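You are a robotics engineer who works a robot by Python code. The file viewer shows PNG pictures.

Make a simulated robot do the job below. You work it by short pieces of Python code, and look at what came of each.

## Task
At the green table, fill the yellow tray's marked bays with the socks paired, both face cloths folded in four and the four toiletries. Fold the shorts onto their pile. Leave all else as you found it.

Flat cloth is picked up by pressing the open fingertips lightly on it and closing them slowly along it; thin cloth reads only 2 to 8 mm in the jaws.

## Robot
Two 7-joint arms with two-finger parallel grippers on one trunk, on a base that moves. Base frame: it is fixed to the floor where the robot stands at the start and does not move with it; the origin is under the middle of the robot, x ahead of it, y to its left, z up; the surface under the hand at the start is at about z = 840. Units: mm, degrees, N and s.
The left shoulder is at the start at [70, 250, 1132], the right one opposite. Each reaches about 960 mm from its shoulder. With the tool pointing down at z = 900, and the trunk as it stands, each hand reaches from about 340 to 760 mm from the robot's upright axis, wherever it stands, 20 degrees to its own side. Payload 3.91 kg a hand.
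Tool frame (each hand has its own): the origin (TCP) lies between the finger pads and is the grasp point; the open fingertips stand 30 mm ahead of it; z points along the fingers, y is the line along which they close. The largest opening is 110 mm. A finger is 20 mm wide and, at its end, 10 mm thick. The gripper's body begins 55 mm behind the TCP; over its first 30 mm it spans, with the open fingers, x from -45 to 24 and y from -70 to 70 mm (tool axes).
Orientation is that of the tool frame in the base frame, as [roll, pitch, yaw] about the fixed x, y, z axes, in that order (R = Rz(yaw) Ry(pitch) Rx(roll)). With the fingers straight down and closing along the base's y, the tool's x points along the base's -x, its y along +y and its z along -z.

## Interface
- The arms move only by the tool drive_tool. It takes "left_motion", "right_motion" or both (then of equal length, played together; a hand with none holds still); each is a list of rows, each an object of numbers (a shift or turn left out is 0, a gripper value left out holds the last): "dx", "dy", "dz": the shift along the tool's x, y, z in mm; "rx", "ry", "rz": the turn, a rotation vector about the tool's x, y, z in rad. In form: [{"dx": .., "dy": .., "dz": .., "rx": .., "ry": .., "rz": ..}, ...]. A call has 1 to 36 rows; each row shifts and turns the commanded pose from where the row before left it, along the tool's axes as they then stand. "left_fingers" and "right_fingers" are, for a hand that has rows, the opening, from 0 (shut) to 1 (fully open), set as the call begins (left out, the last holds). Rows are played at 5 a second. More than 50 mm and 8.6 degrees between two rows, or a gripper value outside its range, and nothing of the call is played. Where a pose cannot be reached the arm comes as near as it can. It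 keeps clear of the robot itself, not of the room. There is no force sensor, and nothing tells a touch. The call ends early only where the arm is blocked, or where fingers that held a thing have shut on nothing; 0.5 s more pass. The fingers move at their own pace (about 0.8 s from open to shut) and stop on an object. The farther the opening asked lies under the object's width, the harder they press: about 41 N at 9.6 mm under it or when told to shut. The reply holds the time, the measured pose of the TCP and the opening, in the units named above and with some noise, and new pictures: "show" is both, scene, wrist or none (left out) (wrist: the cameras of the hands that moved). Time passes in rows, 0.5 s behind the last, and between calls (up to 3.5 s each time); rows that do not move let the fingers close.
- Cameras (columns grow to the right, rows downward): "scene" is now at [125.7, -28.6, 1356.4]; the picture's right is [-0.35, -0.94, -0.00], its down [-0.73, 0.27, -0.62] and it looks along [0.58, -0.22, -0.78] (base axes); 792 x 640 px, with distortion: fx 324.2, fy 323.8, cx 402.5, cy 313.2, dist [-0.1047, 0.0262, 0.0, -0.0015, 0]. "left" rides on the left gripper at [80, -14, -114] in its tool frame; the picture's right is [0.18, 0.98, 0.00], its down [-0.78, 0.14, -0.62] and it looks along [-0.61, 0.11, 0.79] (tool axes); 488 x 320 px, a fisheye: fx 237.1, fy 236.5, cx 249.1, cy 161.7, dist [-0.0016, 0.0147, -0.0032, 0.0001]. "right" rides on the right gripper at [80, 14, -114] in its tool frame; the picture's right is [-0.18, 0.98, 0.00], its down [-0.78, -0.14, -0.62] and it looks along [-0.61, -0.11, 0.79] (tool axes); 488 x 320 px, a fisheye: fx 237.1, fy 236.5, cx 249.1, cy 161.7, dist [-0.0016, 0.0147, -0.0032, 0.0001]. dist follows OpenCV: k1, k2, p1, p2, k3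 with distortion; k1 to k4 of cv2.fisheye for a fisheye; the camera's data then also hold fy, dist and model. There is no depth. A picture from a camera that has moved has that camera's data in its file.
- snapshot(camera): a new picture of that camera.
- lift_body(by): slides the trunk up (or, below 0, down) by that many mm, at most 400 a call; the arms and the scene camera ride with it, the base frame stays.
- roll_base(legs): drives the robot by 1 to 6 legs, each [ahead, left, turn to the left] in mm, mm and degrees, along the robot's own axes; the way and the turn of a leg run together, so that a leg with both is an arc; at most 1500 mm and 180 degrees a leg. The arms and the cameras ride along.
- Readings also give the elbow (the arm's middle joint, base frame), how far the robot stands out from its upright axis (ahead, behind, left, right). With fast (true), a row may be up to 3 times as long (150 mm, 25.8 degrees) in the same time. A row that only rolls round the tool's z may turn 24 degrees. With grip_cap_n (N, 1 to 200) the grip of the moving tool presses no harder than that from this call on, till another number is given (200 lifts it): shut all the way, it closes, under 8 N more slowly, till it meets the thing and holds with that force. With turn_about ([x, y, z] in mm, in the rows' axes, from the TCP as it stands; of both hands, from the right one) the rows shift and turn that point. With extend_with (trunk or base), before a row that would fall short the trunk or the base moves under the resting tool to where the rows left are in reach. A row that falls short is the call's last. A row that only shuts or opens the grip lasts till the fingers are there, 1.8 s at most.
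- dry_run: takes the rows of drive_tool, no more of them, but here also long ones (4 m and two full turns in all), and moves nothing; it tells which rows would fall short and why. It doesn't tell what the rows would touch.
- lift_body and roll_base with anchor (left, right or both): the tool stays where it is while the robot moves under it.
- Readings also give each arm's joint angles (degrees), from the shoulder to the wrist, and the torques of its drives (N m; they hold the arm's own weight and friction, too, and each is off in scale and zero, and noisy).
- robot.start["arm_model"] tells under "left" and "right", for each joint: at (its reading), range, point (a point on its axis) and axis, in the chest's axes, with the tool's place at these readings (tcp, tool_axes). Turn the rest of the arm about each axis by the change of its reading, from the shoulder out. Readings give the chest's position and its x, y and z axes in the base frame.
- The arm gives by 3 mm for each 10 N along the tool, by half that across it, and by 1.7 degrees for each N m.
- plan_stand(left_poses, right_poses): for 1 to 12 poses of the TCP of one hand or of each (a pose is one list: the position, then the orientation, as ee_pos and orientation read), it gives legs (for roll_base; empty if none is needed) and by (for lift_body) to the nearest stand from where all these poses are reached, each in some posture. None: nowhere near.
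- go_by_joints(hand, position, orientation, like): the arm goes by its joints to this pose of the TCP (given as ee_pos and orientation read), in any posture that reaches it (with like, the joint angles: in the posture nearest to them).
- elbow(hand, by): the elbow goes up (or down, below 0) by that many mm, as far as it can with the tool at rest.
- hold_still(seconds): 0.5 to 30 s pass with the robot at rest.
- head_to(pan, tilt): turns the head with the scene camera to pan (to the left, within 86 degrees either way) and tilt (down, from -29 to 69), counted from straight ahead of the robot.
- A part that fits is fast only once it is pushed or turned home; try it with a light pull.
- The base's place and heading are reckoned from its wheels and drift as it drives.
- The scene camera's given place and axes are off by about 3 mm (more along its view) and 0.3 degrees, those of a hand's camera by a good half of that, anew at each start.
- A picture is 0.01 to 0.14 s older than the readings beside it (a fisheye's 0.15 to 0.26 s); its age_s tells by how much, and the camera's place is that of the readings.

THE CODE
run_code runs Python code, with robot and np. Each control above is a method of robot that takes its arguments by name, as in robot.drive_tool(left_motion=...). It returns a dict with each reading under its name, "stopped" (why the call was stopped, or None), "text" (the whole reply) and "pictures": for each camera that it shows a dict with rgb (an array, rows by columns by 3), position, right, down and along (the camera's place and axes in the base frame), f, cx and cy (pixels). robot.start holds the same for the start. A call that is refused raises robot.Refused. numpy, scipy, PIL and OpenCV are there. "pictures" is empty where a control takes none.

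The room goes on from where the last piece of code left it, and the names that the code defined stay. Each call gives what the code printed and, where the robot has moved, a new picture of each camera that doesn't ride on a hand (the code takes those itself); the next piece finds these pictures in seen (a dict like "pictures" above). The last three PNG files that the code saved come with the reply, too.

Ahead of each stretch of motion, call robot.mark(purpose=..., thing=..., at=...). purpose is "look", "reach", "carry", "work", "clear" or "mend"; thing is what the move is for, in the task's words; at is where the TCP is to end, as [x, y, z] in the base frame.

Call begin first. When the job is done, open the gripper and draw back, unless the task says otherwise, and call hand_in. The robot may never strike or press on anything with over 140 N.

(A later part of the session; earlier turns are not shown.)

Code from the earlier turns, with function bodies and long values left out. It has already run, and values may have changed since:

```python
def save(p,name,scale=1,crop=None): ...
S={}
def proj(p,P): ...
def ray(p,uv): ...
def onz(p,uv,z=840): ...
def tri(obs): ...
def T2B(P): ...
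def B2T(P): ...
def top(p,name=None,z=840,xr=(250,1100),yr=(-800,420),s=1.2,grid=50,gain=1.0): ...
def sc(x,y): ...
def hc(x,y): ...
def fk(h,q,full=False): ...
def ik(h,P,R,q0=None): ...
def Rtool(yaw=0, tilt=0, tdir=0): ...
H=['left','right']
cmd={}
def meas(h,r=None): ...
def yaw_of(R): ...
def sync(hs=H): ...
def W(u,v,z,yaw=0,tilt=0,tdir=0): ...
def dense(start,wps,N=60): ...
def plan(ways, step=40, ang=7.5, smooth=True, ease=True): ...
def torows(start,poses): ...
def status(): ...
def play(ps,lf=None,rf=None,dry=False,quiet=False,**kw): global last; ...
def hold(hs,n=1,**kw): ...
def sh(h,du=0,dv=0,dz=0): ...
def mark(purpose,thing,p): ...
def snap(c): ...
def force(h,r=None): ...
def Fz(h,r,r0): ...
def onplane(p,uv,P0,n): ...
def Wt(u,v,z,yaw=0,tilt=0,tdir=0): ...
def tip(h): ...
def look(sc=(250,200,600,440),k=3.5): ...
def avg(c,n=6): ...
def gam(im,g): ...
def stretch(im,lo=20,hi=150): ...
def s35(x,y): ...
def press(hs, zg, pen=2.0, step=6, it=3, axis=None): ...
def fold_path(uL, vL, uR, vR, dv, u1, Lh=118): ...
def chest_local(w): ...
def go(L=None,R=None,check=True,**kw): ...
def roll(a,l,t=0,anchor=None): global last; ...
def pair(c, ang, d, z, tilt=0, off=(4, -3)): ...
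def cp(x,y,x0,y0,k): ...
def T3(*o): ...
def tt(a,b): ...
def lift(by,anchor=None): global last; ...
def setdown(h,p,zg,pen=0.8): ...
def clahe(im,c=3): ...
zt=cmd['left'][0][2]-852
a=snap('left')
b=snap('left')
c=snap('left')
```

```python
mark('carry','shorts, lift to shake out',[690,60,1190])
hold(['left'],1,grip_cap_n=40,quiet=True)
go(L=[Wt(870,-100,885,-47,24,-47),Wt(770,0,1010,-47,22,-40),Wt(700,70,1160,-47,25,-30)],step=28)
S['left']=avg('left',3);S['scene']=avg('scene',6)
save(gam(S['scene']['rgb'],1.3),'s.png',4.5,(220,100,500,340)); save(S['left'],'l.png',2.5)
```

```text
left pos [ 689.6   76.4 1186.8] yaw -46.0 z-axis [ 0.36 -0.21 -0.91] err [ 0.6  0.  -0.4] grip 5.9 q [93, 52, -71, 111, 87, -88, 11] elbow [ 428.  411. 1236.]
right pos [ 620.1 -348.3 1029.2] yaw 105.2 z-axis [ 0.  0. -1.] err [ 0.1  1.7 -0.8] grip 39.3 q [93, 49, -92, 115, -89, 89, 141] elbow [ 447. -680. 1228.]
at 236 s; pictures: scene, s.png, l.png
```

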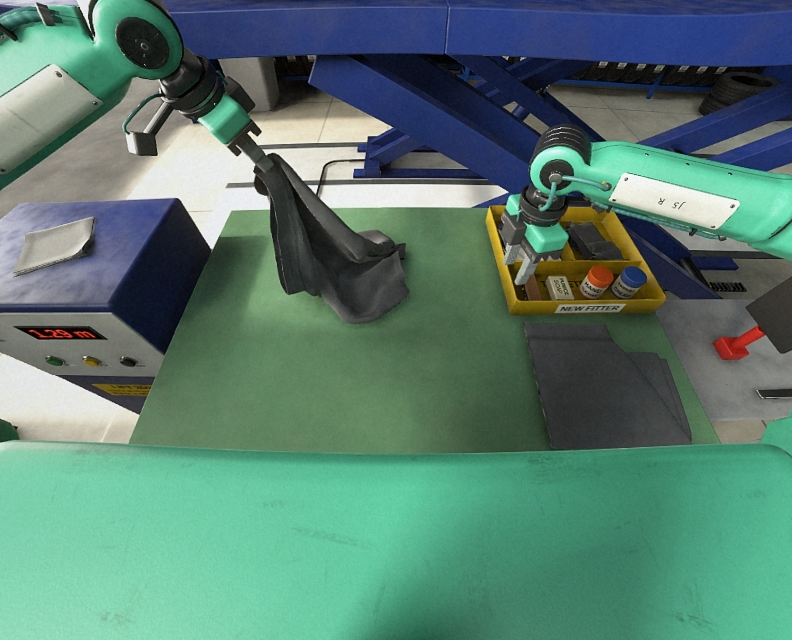

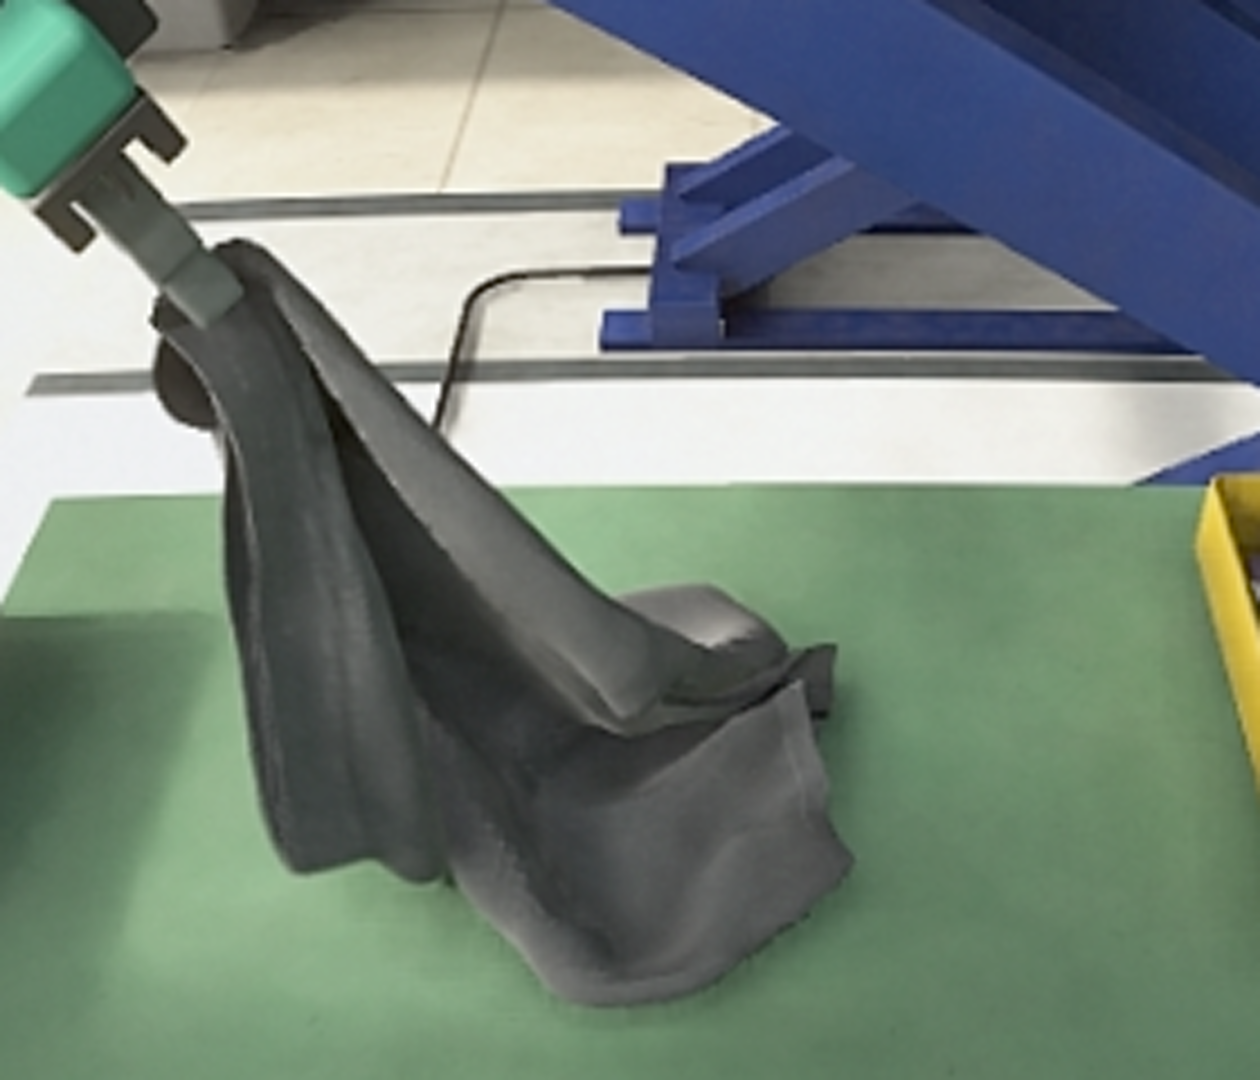

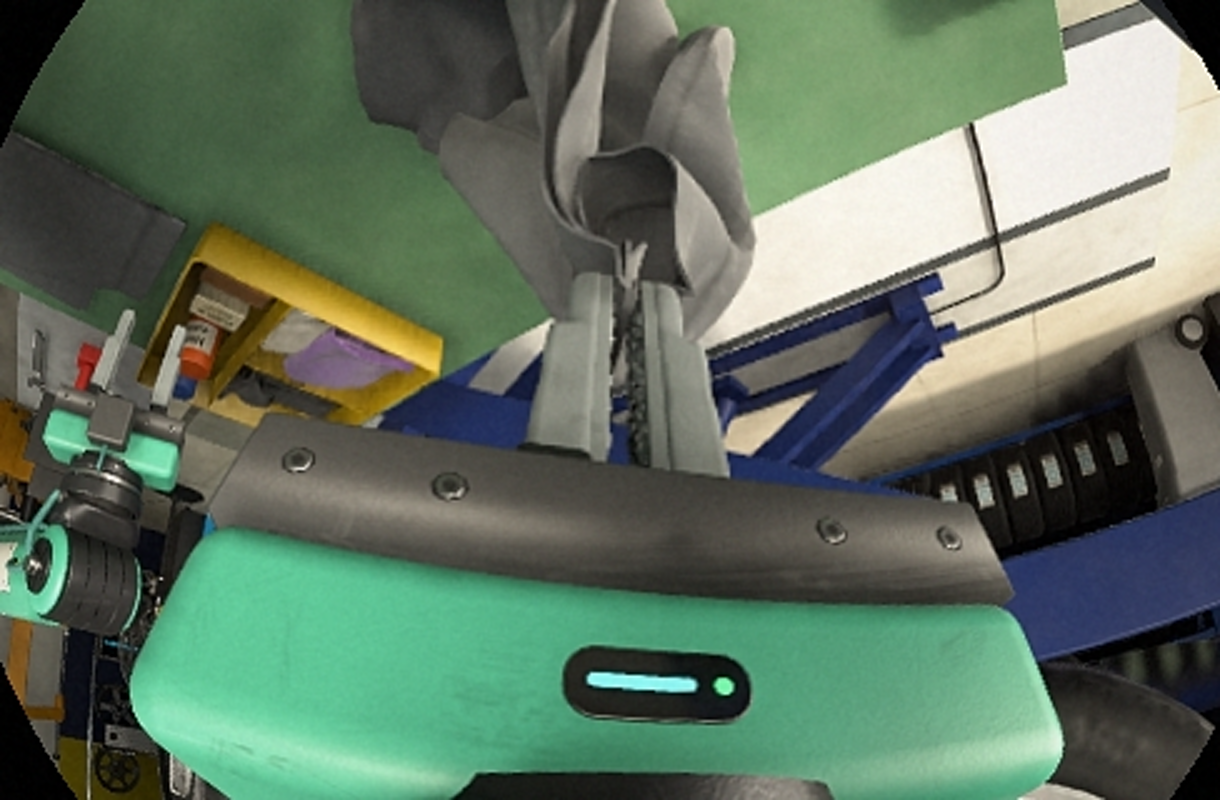

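```python
S['left']=avg('left',10);S['scene']=avg('scene',12);S['right']=avg('right',6)
save(stretch(S['left']['rgb'],40,190),'l.png',7,(170,0,330,145))
save(stretch(S['scene']['rgb'],15,130),'s.png',7,(240,140,420,330))
save(S['right'],'r.png',2.5)
for z in [841,860,880,900]: print(z,B2T(onz(S['scene'],[(286.7,293.3),(315,295),(409,291),(398,252)],z)).round()[:,:2].tolist())
```

```text
841 [[695.0, 132.0], [690.0, 64.0], [702.0, -156.0], [831.0, -129.0]]
860 [[680.0, 124.0], [675.0, 57.0], [687.0, -156.0], [812.0, -130.0]]
880 [[664.0, 114.0], [660.0, 50.0], [671.0, -155.0], [791.0, -130.0]]
900 [[649.0, 105.0], [644.0, 43.0], [655.0, -155.0], [771.0, -130.0]]
at 238 s; pictures: l.png, s.png, r.png
```

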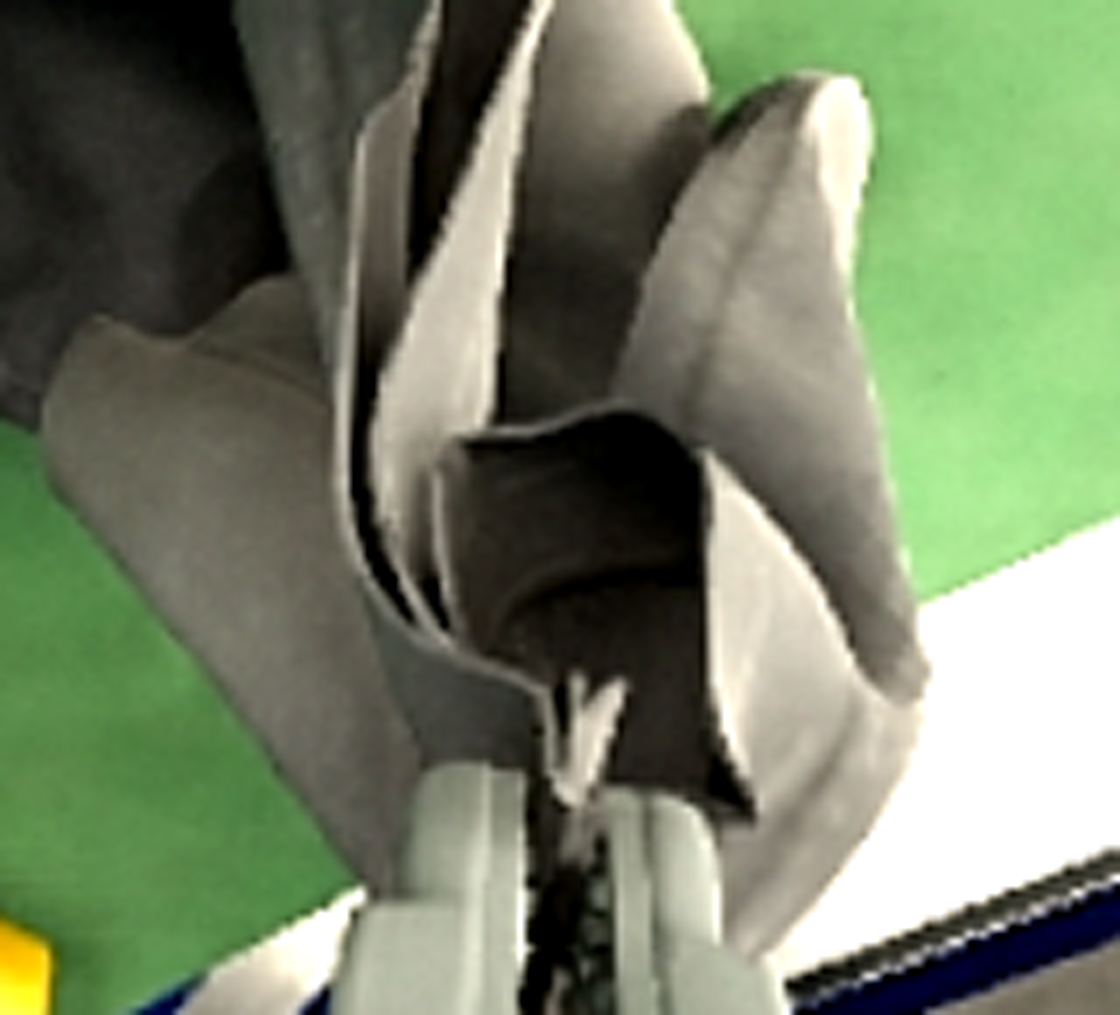

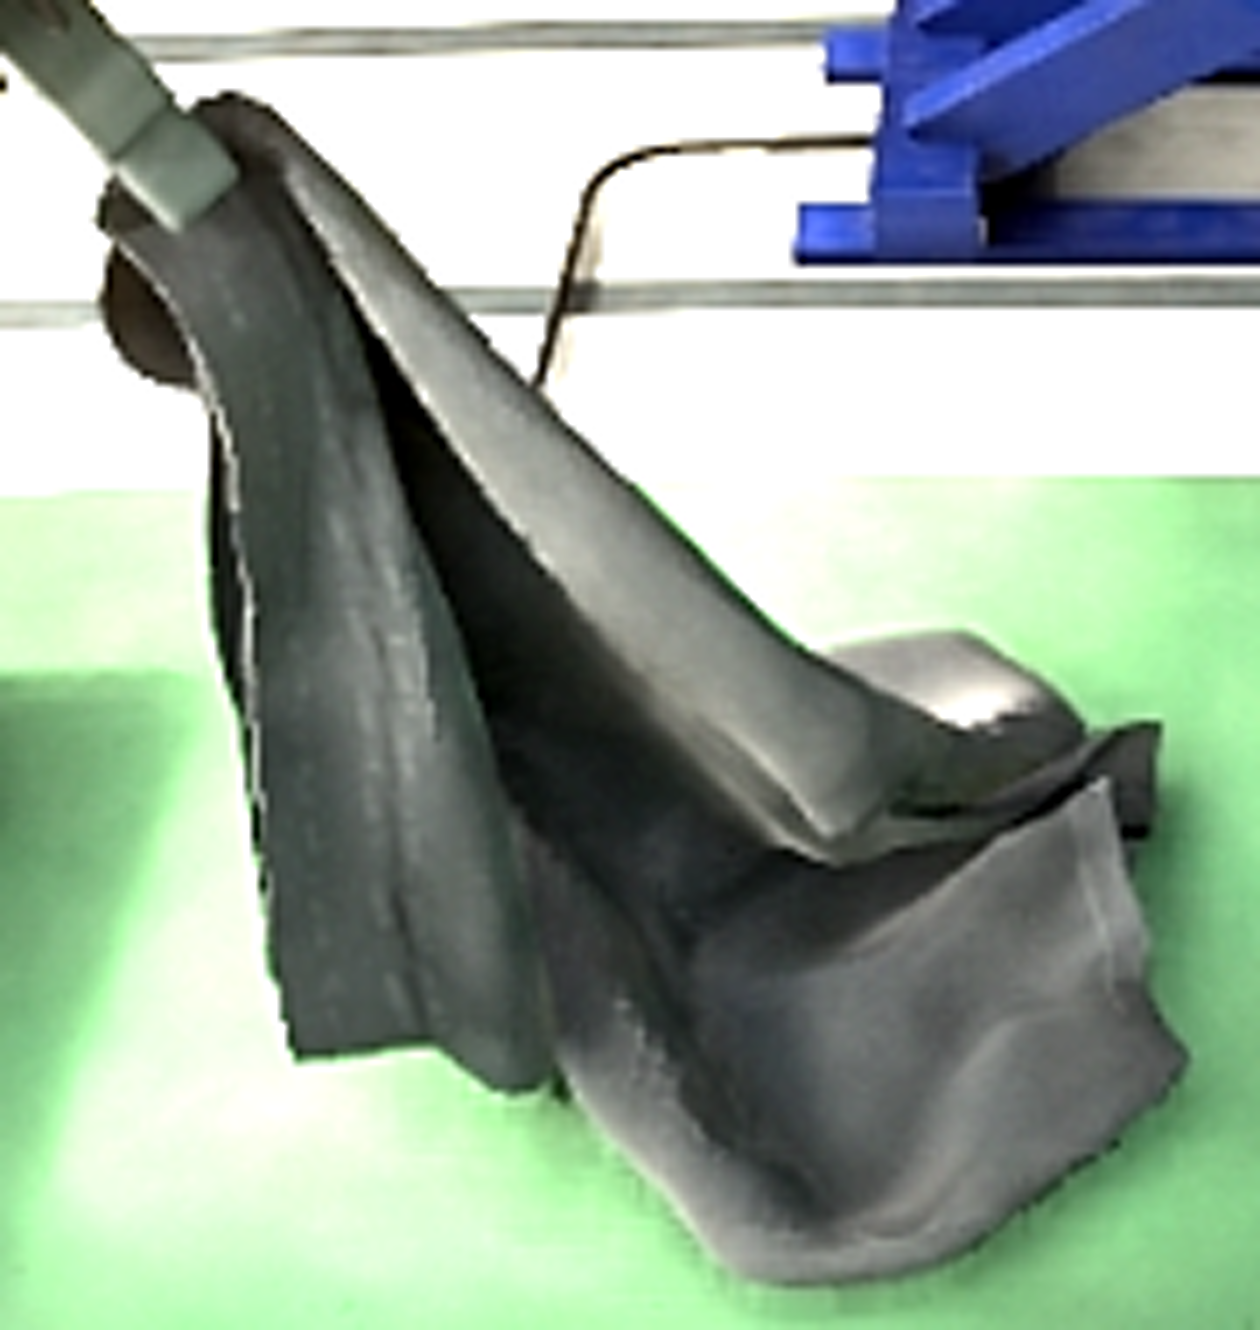

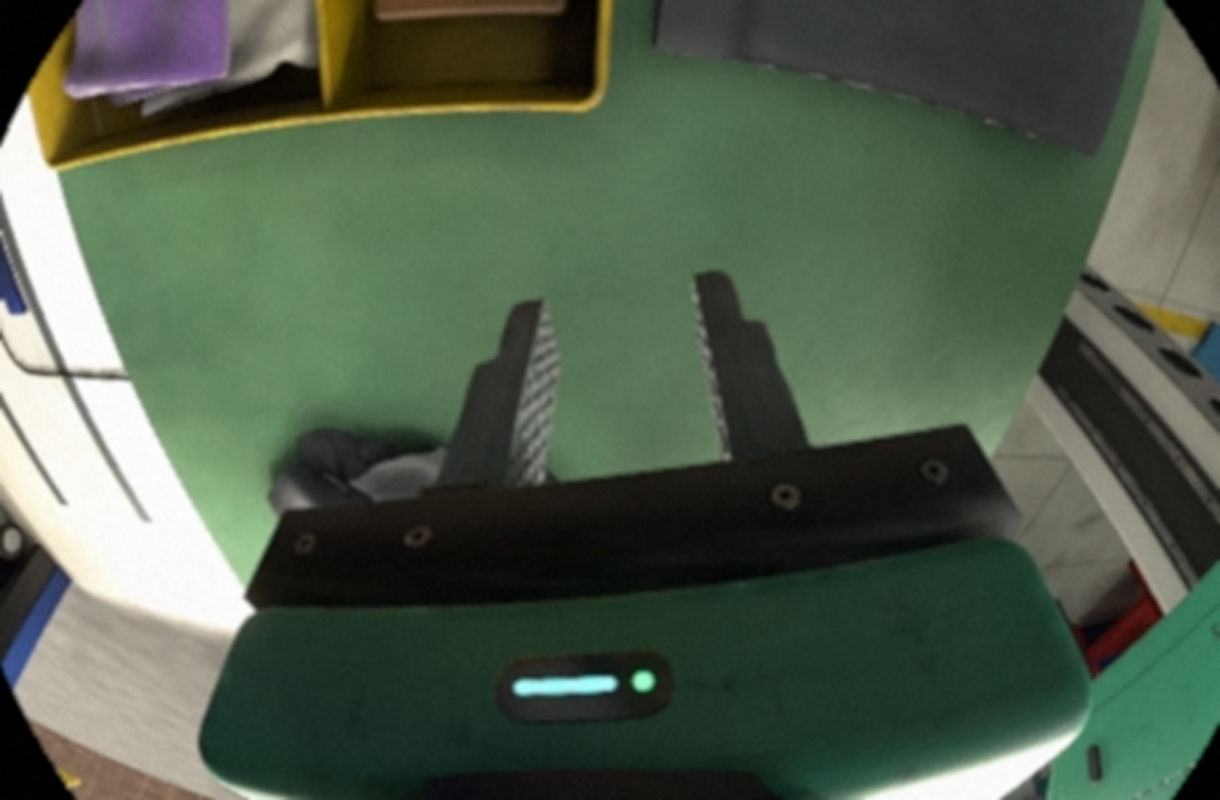

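```python
mark('work','shorts, lay the waistband flat',[465,250,895])
roll(0,110,anchor='left')
Lw=[Wt(715,70,1150,-50,20,-30),Wt(640,130,1085,-55,15,-30),Wt(550,195,975,-55,10,-30),Wt(468,255,868,-55,8,-30)]
go(L=Lw,step=24)
S['left']=avg('left',3);S['scene']=avg('scene',8)
save(stretch(S['scene']['rgb'],15,170),'s.png',4.5,(220,200,520,420)); save(S['left'],'l.png',2.5)
```

```text
base [ 97.3 -31.6] 0.1 None
left pos [464.4 257.4 898.5] yaw -55.2 z-axis [ 0.12 -0.07 -0.99] err [-0.   0.3  0.8] grip 5.8 q [64, 74, -89, 140, 61, -73, 13] elbow [ 279.  598. 1162.]
right pos [ 619.9 -238.1 1029.1] yaw 105.1 z-axis [ 0.  0. -1.] err [-0.1  0.6  0. ] grip 39.3 q [92, 49, -92, 115, -89, 89, 141] elbow [ 448. -569. 1228.]
at 245 s; pictures: scene, s.png, l.png
```

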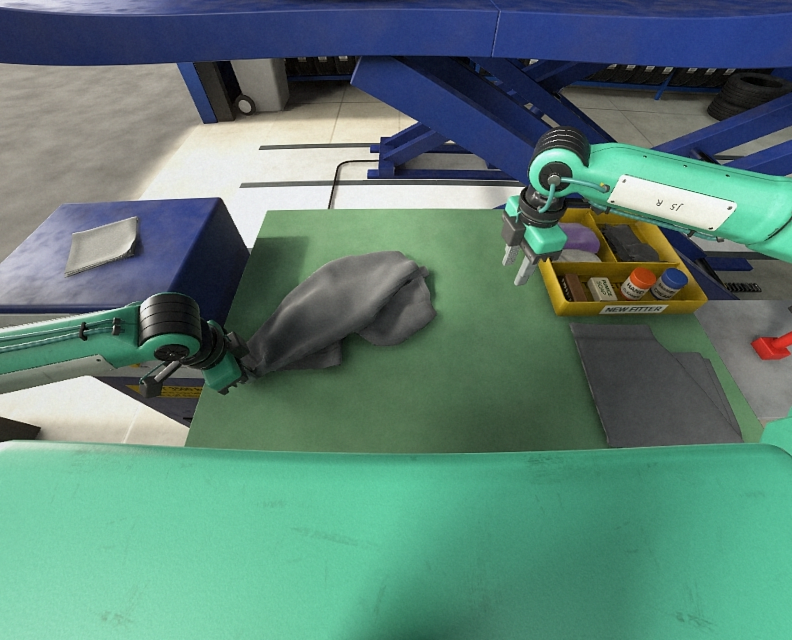

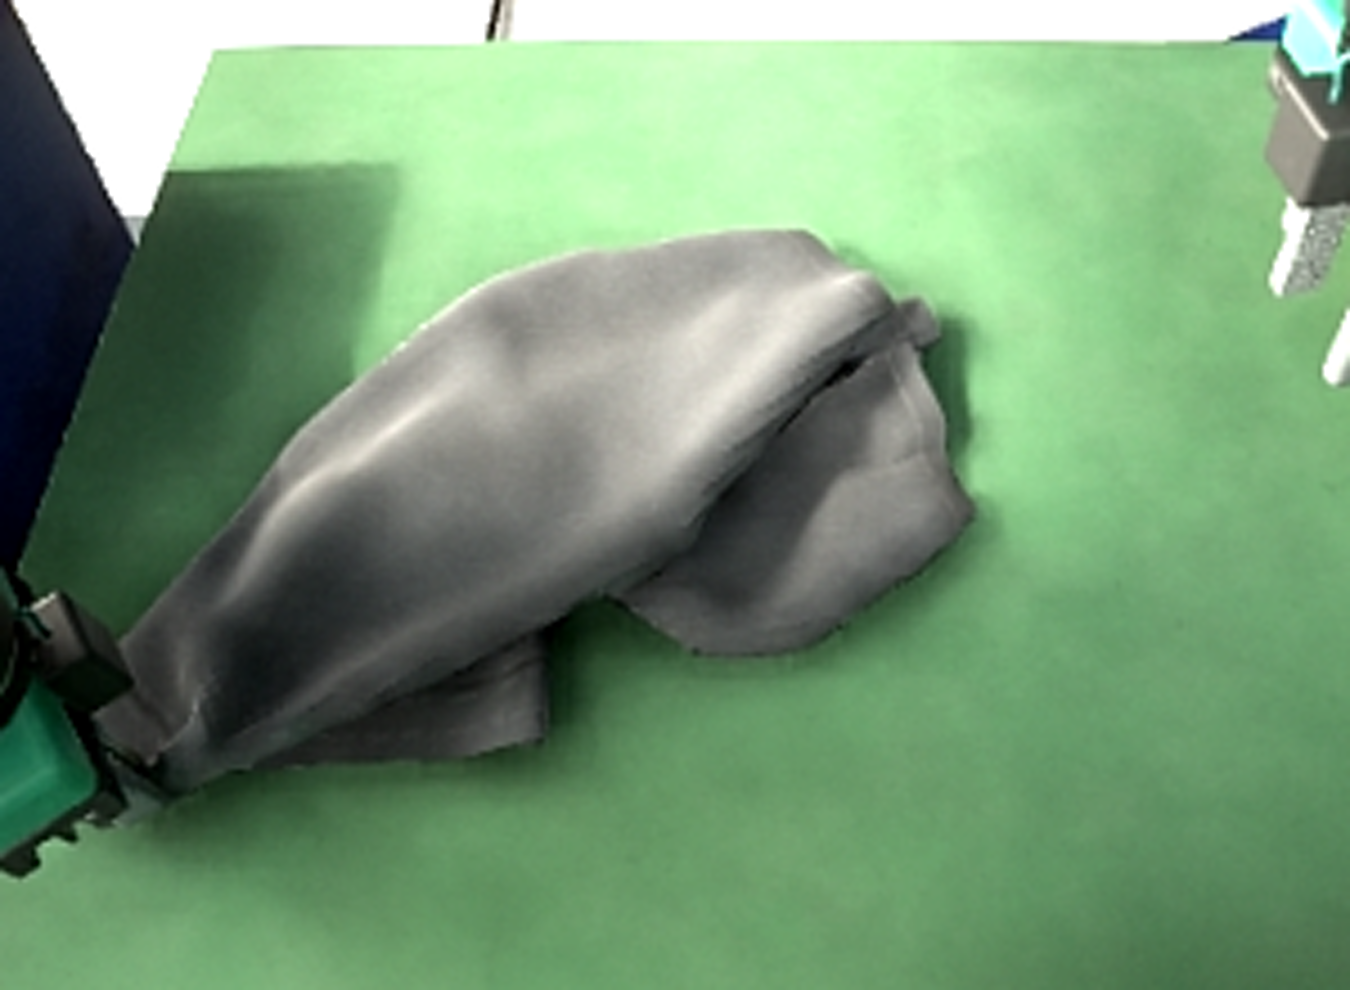

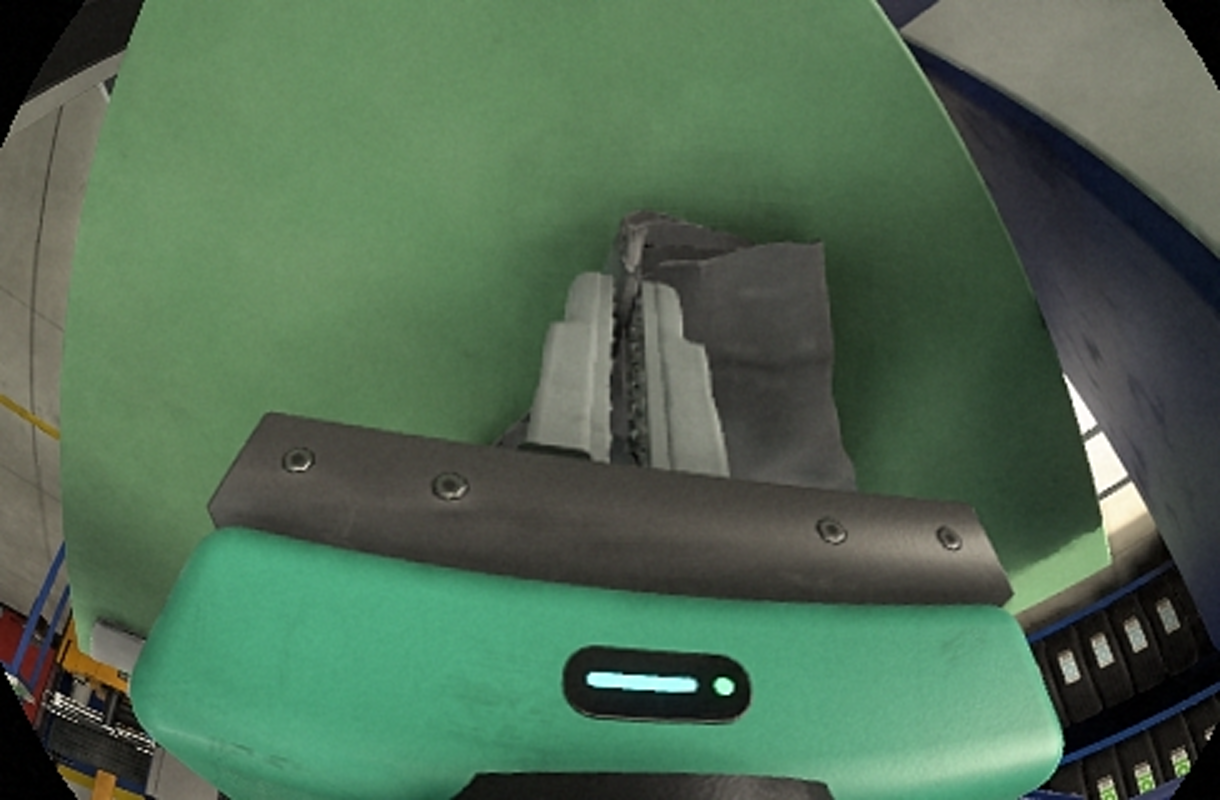

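```python
print(B2T(onz(S['scene'],[(340.7,364.4),(341,340)],843)).round(), B2T(onz(S['left'],[hc(820,240)],845)).round())
mark('reach','shorts, waistband corners',[505,190,935])
hold(['left'],1,lf=36,quiet=True)
Lw=[Wt(470,256,905,-55,5,-30),Wt(495,272,925,-55,0)]
Rw=[Wt(565,-70,975,-230,0),Wt(520,70,925,-200,0)]
go(L=Lw,R=Rw,step=40,dry=True)
Rw=[Wt(565,-70,975,-215,0),Wt(520,70,925,-180,0)]
go(L=Lw,R=Rw,step=40,dry=True)
```

```text
[[512.  94. 843.]
 [569.  99. 843.]] [[503. 307. 845.]]
10 rows: every row is in reach
11 rows: every row is in reach
at 247 s; pictures: scene
```

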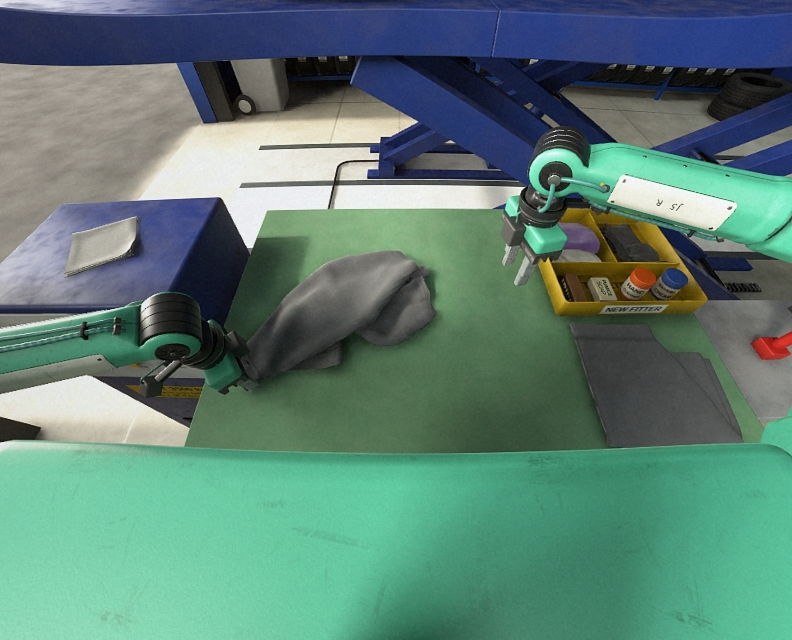

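```python
Lw=[Wt(470,256,905,-55,5,-30),Wt(485,268,935,-55,0),Wt(495,280,935,-55,0)]
Rw=[Wt(600,-190,990,-215,0),Wt(555,-20,965,-130,0),Wt(525,90,930,-90,0)]
go(L=Lw,R=Rw,step=45,ang=8.4,rf=32)
S['left']=avg('left',6);S['right']=avg('right',6)
a=top(S['left'],xr=(420,620),yr=(170,370),s=3.8,z=846,grid=20);b=top(S['right'],xr=(440,640),yr=(30,230),s=3.8,z=845,grid=20)
save(stretch(np.hstack([a,b]),20,190),'r.png')
save(stretch(np.hstack([S['left']['rgb'][:200,120:380],S['right']['rgb'][:200,120:380]]),20,170),'l.png',3)
```

```text
left pos [495.4 281.5 964.4] yaw -54.9 z-axis [ 0. -0. -1.] err [ 0.4  1.5 -0.6] grip 35.8 q [75, 73, -85, 135, 80, -86, 7] elbow [ 298.  595. 1184.]
right pos [525.2  89.  960. ] yaw -90.1 z-axis [-0.   -0.01 -1.  ] err [ 0.2 -1.   0. ] grip 32.1 q [87, 2, -97, 102, -94, 84, 10] elbow [ 568. -277. 1192.]
at 252 s; pictures: scene, r.png, l.png
```

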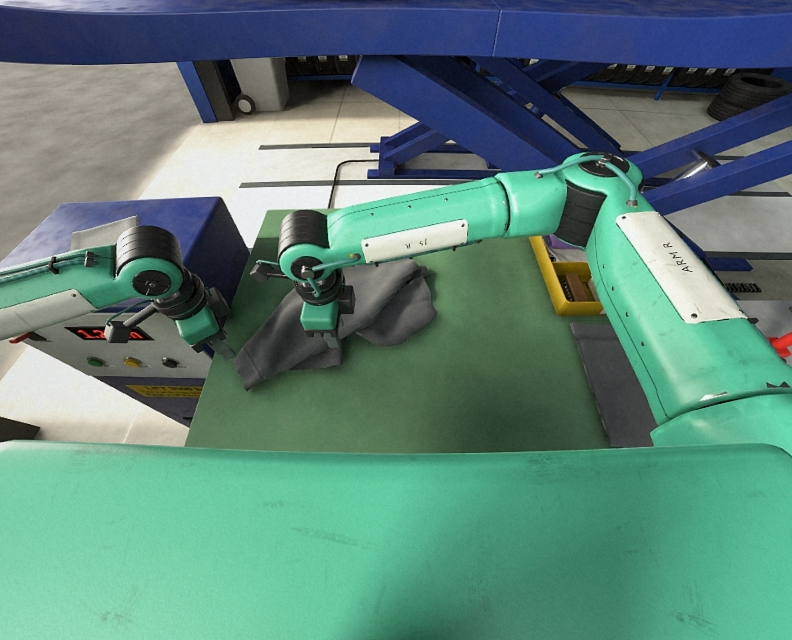

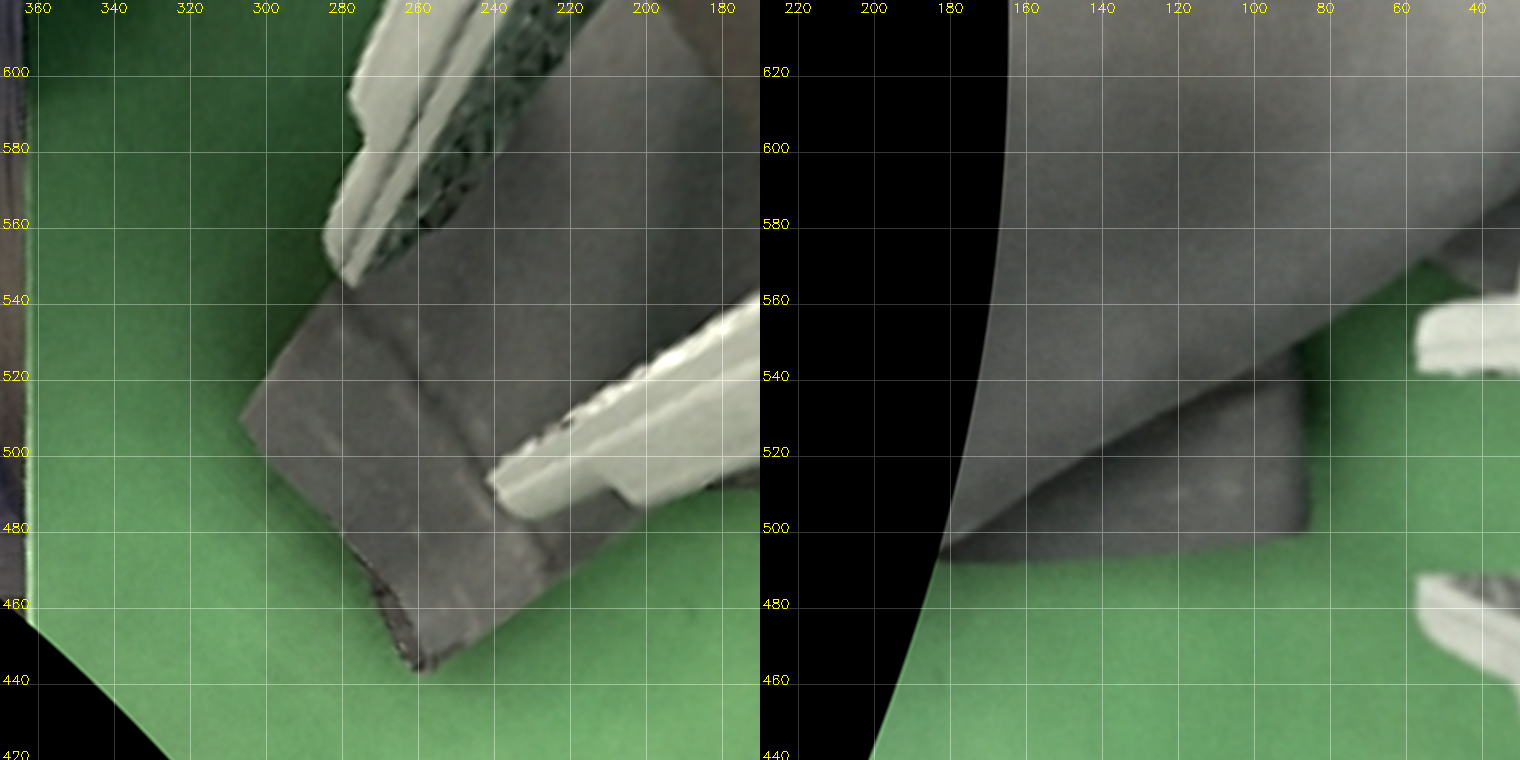

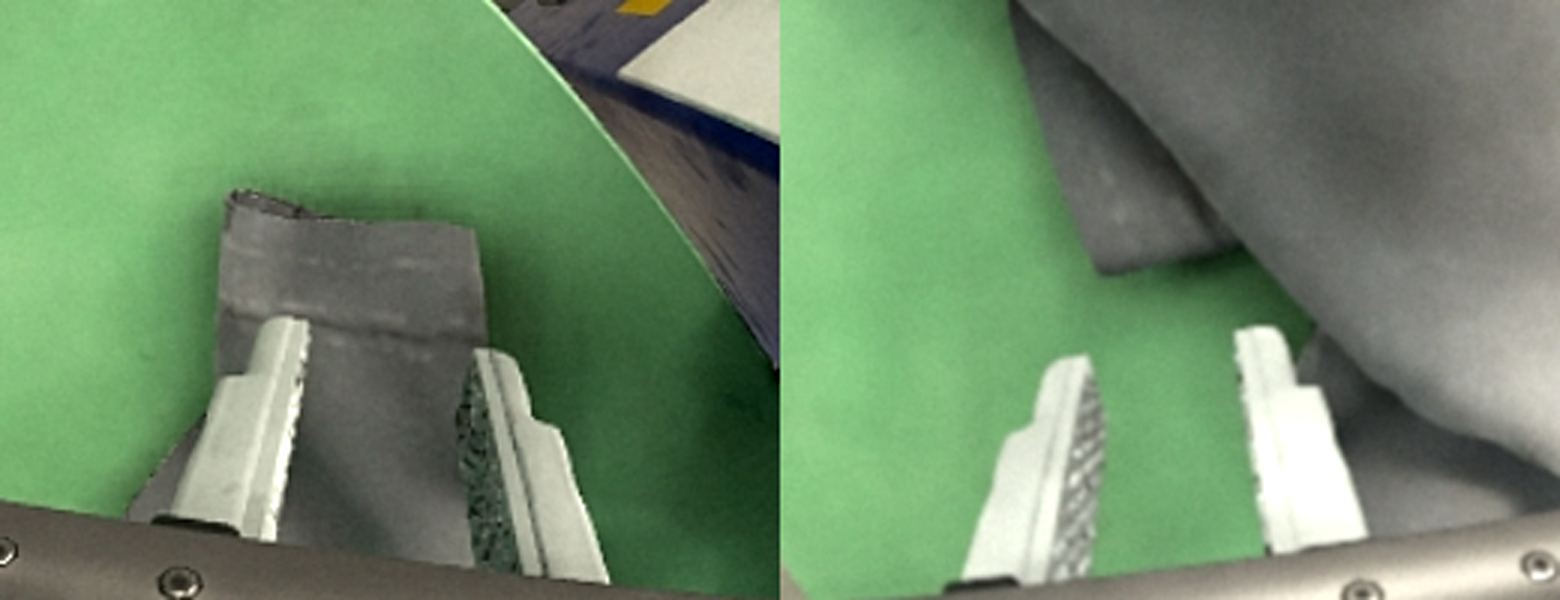

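```python
mark('reach','shorts, waistband corners',[515,190,872])
Lw=[Wt(505,278,895,-110),Wt(510,277,862,-137),Wt(510,277,851,-137)]
Rw=[Wt(510,100,890,-88),Wt(507,101,855,-86),Wt(519.5,102,851,-86)]
go(L=Lw,R=Rw,lf=32,rf=30,step=25,ang=8.4,quiet=True)
a=snap('left');b=snap('right')
save(stretch(np.hstack([a['rgb'][20:200,140:360],b['rgb'][20:200,140:360]]),20,170),'r.png',3.3)
press(H,{'left':870.5,'right':872.5},pen=2.2)
a=snap('left');b=snap('right')
save(stretch(np.hstack([a['rgb'][20:200,140:360],b['rgb'][20:200,140:360]]),20,170),'l.png',3.3)
```

```text
left z 872.7 defl 4.4 F 8.5
right z 872.6 defl 2.3 F 5.1
at 256 s; pictures: scene, r.png, l.png
```

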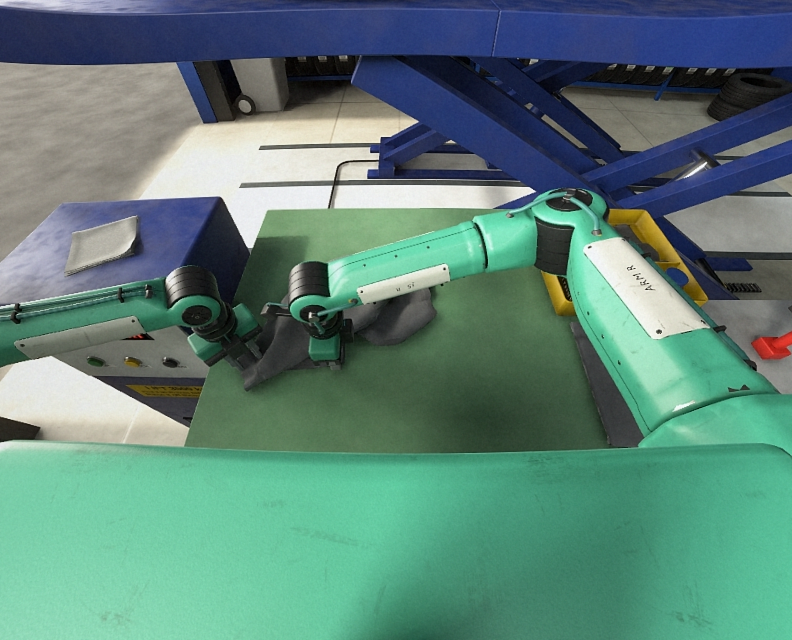

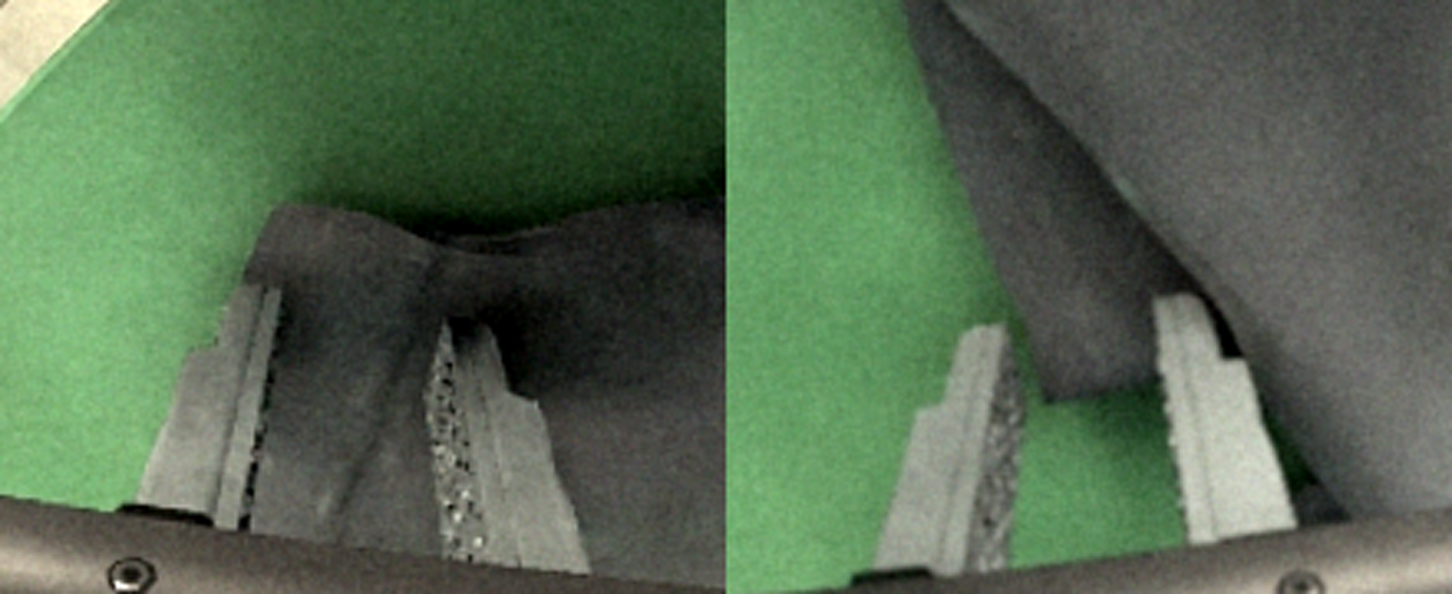

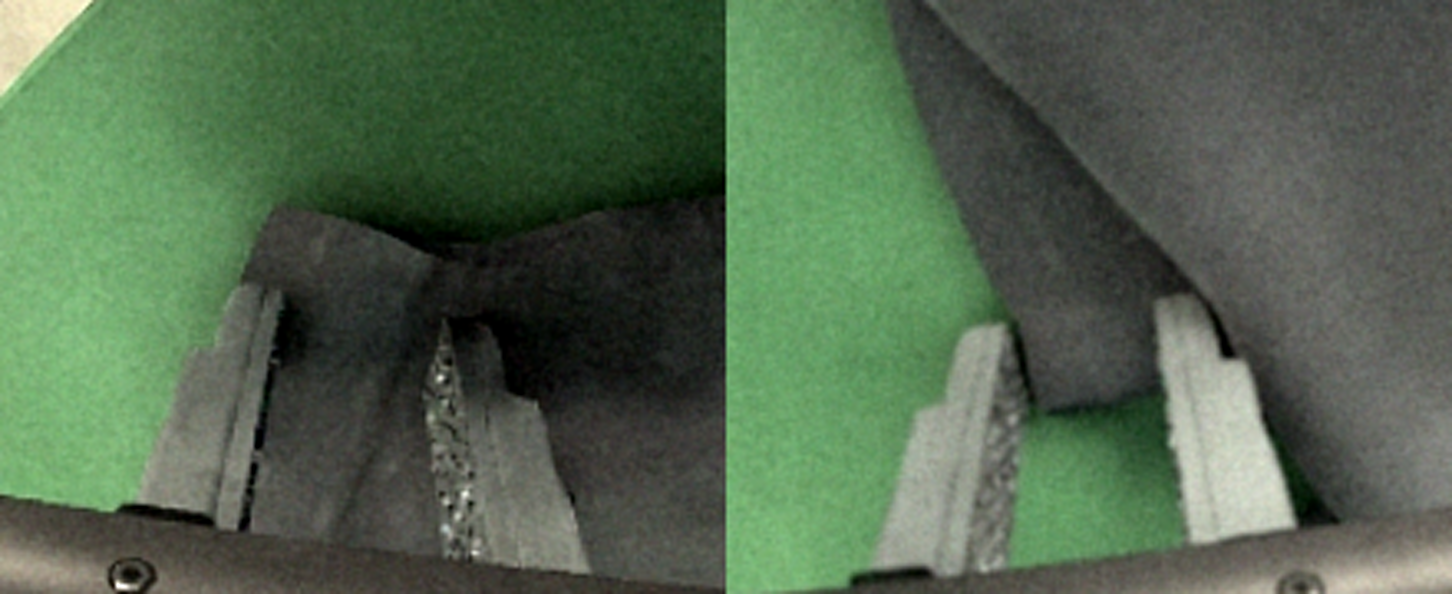

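```python
go(R=[Wt(519.5,102,858,-86),Wt(528.5,103,858,-86),Wt(528.5,103,850,-86)],step=14,smooth=False,quiet=True)
press(['right'],{'right':872.6},pen=2.4)
b=snap('right'); save(stretch(b['rgb'][20:200,140:360],20,170),'r.png',3.3)
```

```text
right z 872.5 defl 2.3 F 7.6
at 258 s; pictures: scene, r.png
```

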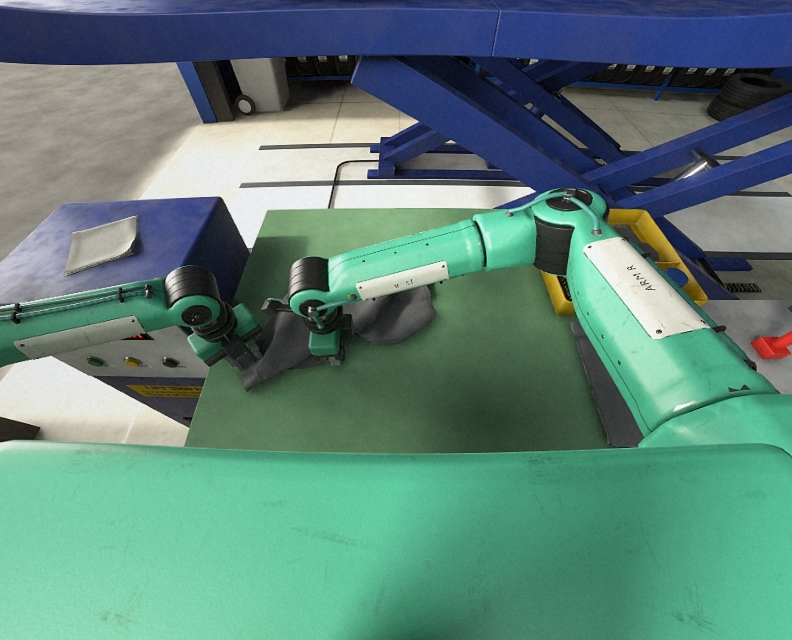

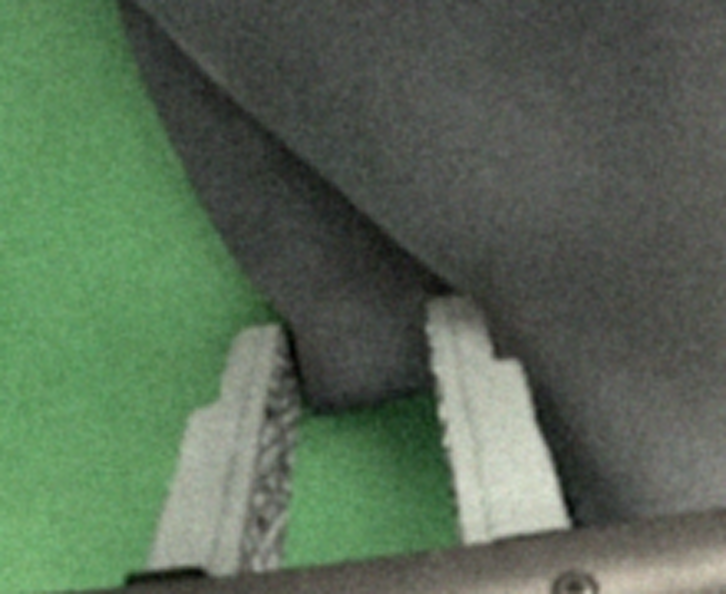

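```python
hold(H,1,lf=0,rf=0,grip_cap_n=7.5)
a=snap('left');b=snap('right')
save(stretch(np.hstack([a['rgb'][20:200,140:360],b['rgb'][20:200,140:360]]),20,170),'l.png',3.3)
```

```text
left pos [511.2 277.7 872.7] yaw -136.8 z-axis [ 0.   -0.01 -1.  ] err [1.2 0.7 4.1] grip 3.5 q [69, 68, -94, 128, 69, -76, -75] elbow [ 319.  583. 1156.]
right pos [528.6 102.1 872.6] yaw -86.0 z-axis [ 0.01  0.   -1.  ] err [ 0.1 -0.9  3.2] grip 5.3 q [80, 0, -103, 96, -102, 78, 5] elbow [ 562. -259. 1144.]
at 260 s; pictures: scene, l.png
```

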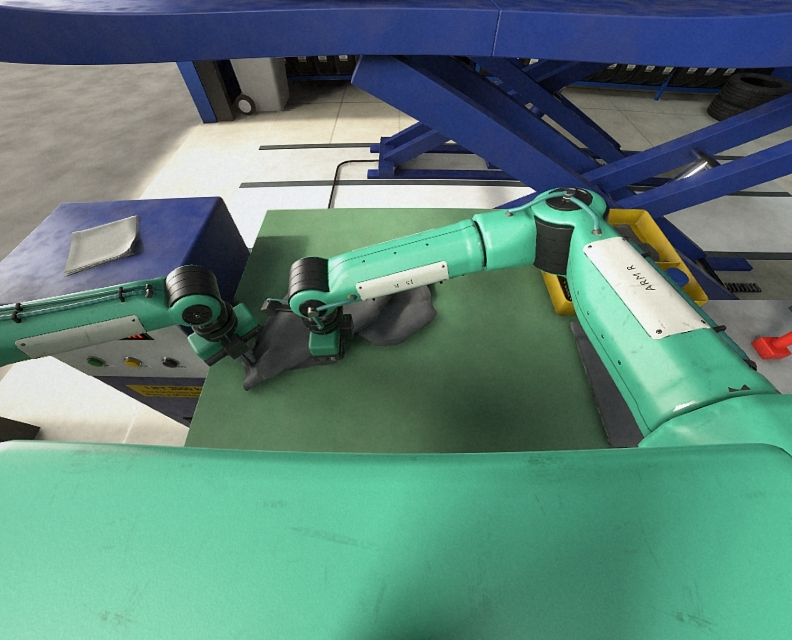

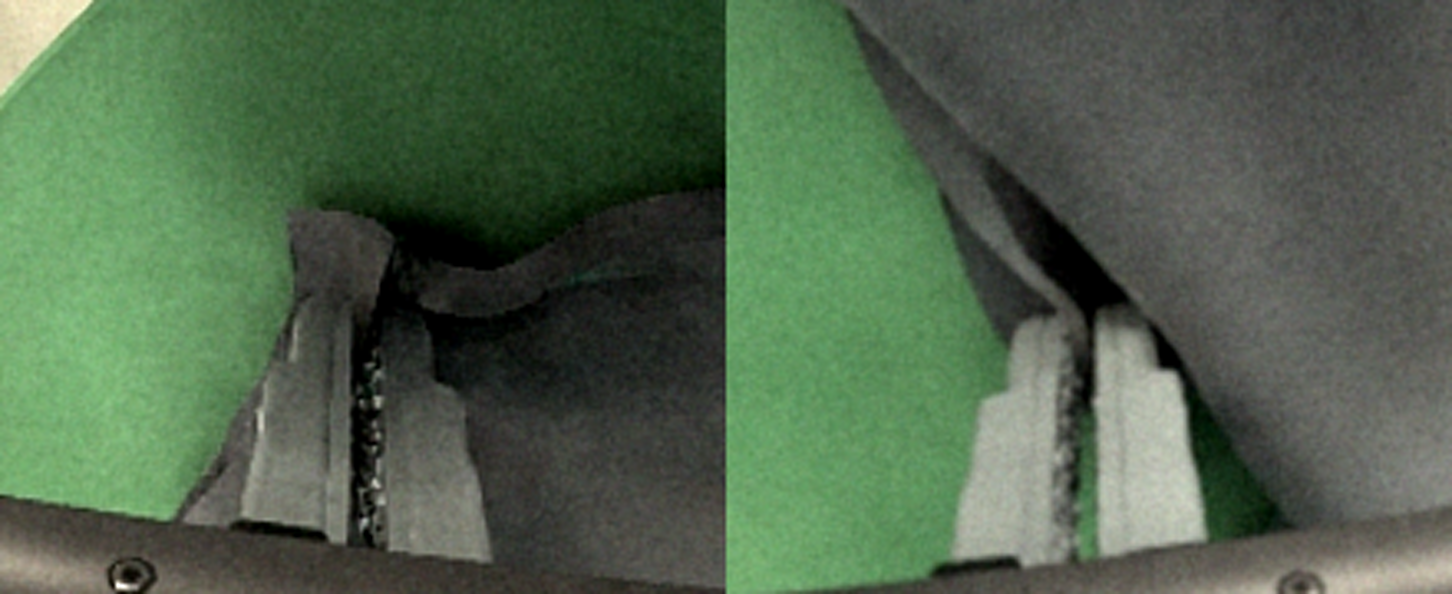

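```python
mark('work','shorts, lift by the waistband',[560,0,1180])
hold(H,1,grip_cap_n=40,quiet=True)
Lw=[Wt(512,270,880,-130),Wt(540,215,1010,-105),Wt(570,135,1160,-90)]
Rw=[Wt(515,70,880,-88),Wt(535,-30,1010,-90),Wt(565,-135,1160,-90)]
go(L=Lw,R=Rw,step=28)
look((220,90,560,400),3.6)
```

```text
left pos [ 570.2  135.1 1189.5] yaw -90.1 z-axis [-0.  0. -1.] err [ 0.2  0.1 -0.5] grip 3.3 q [104, 43, -79, 117, 108, -103, -14] elbow [ 462.  478. 1292.]
right pos [ 565.  -136.  1190.3] yaw -90.0 z-axis [-0. -0. -1.] err [ 0.  -1.   0.3] grip 2.9 q [106, 35, -81, 115, -71, 100, -7] elbow [ 495. -494. 1311.]
at 265 s; pictures: scene, l.png, s.png
```

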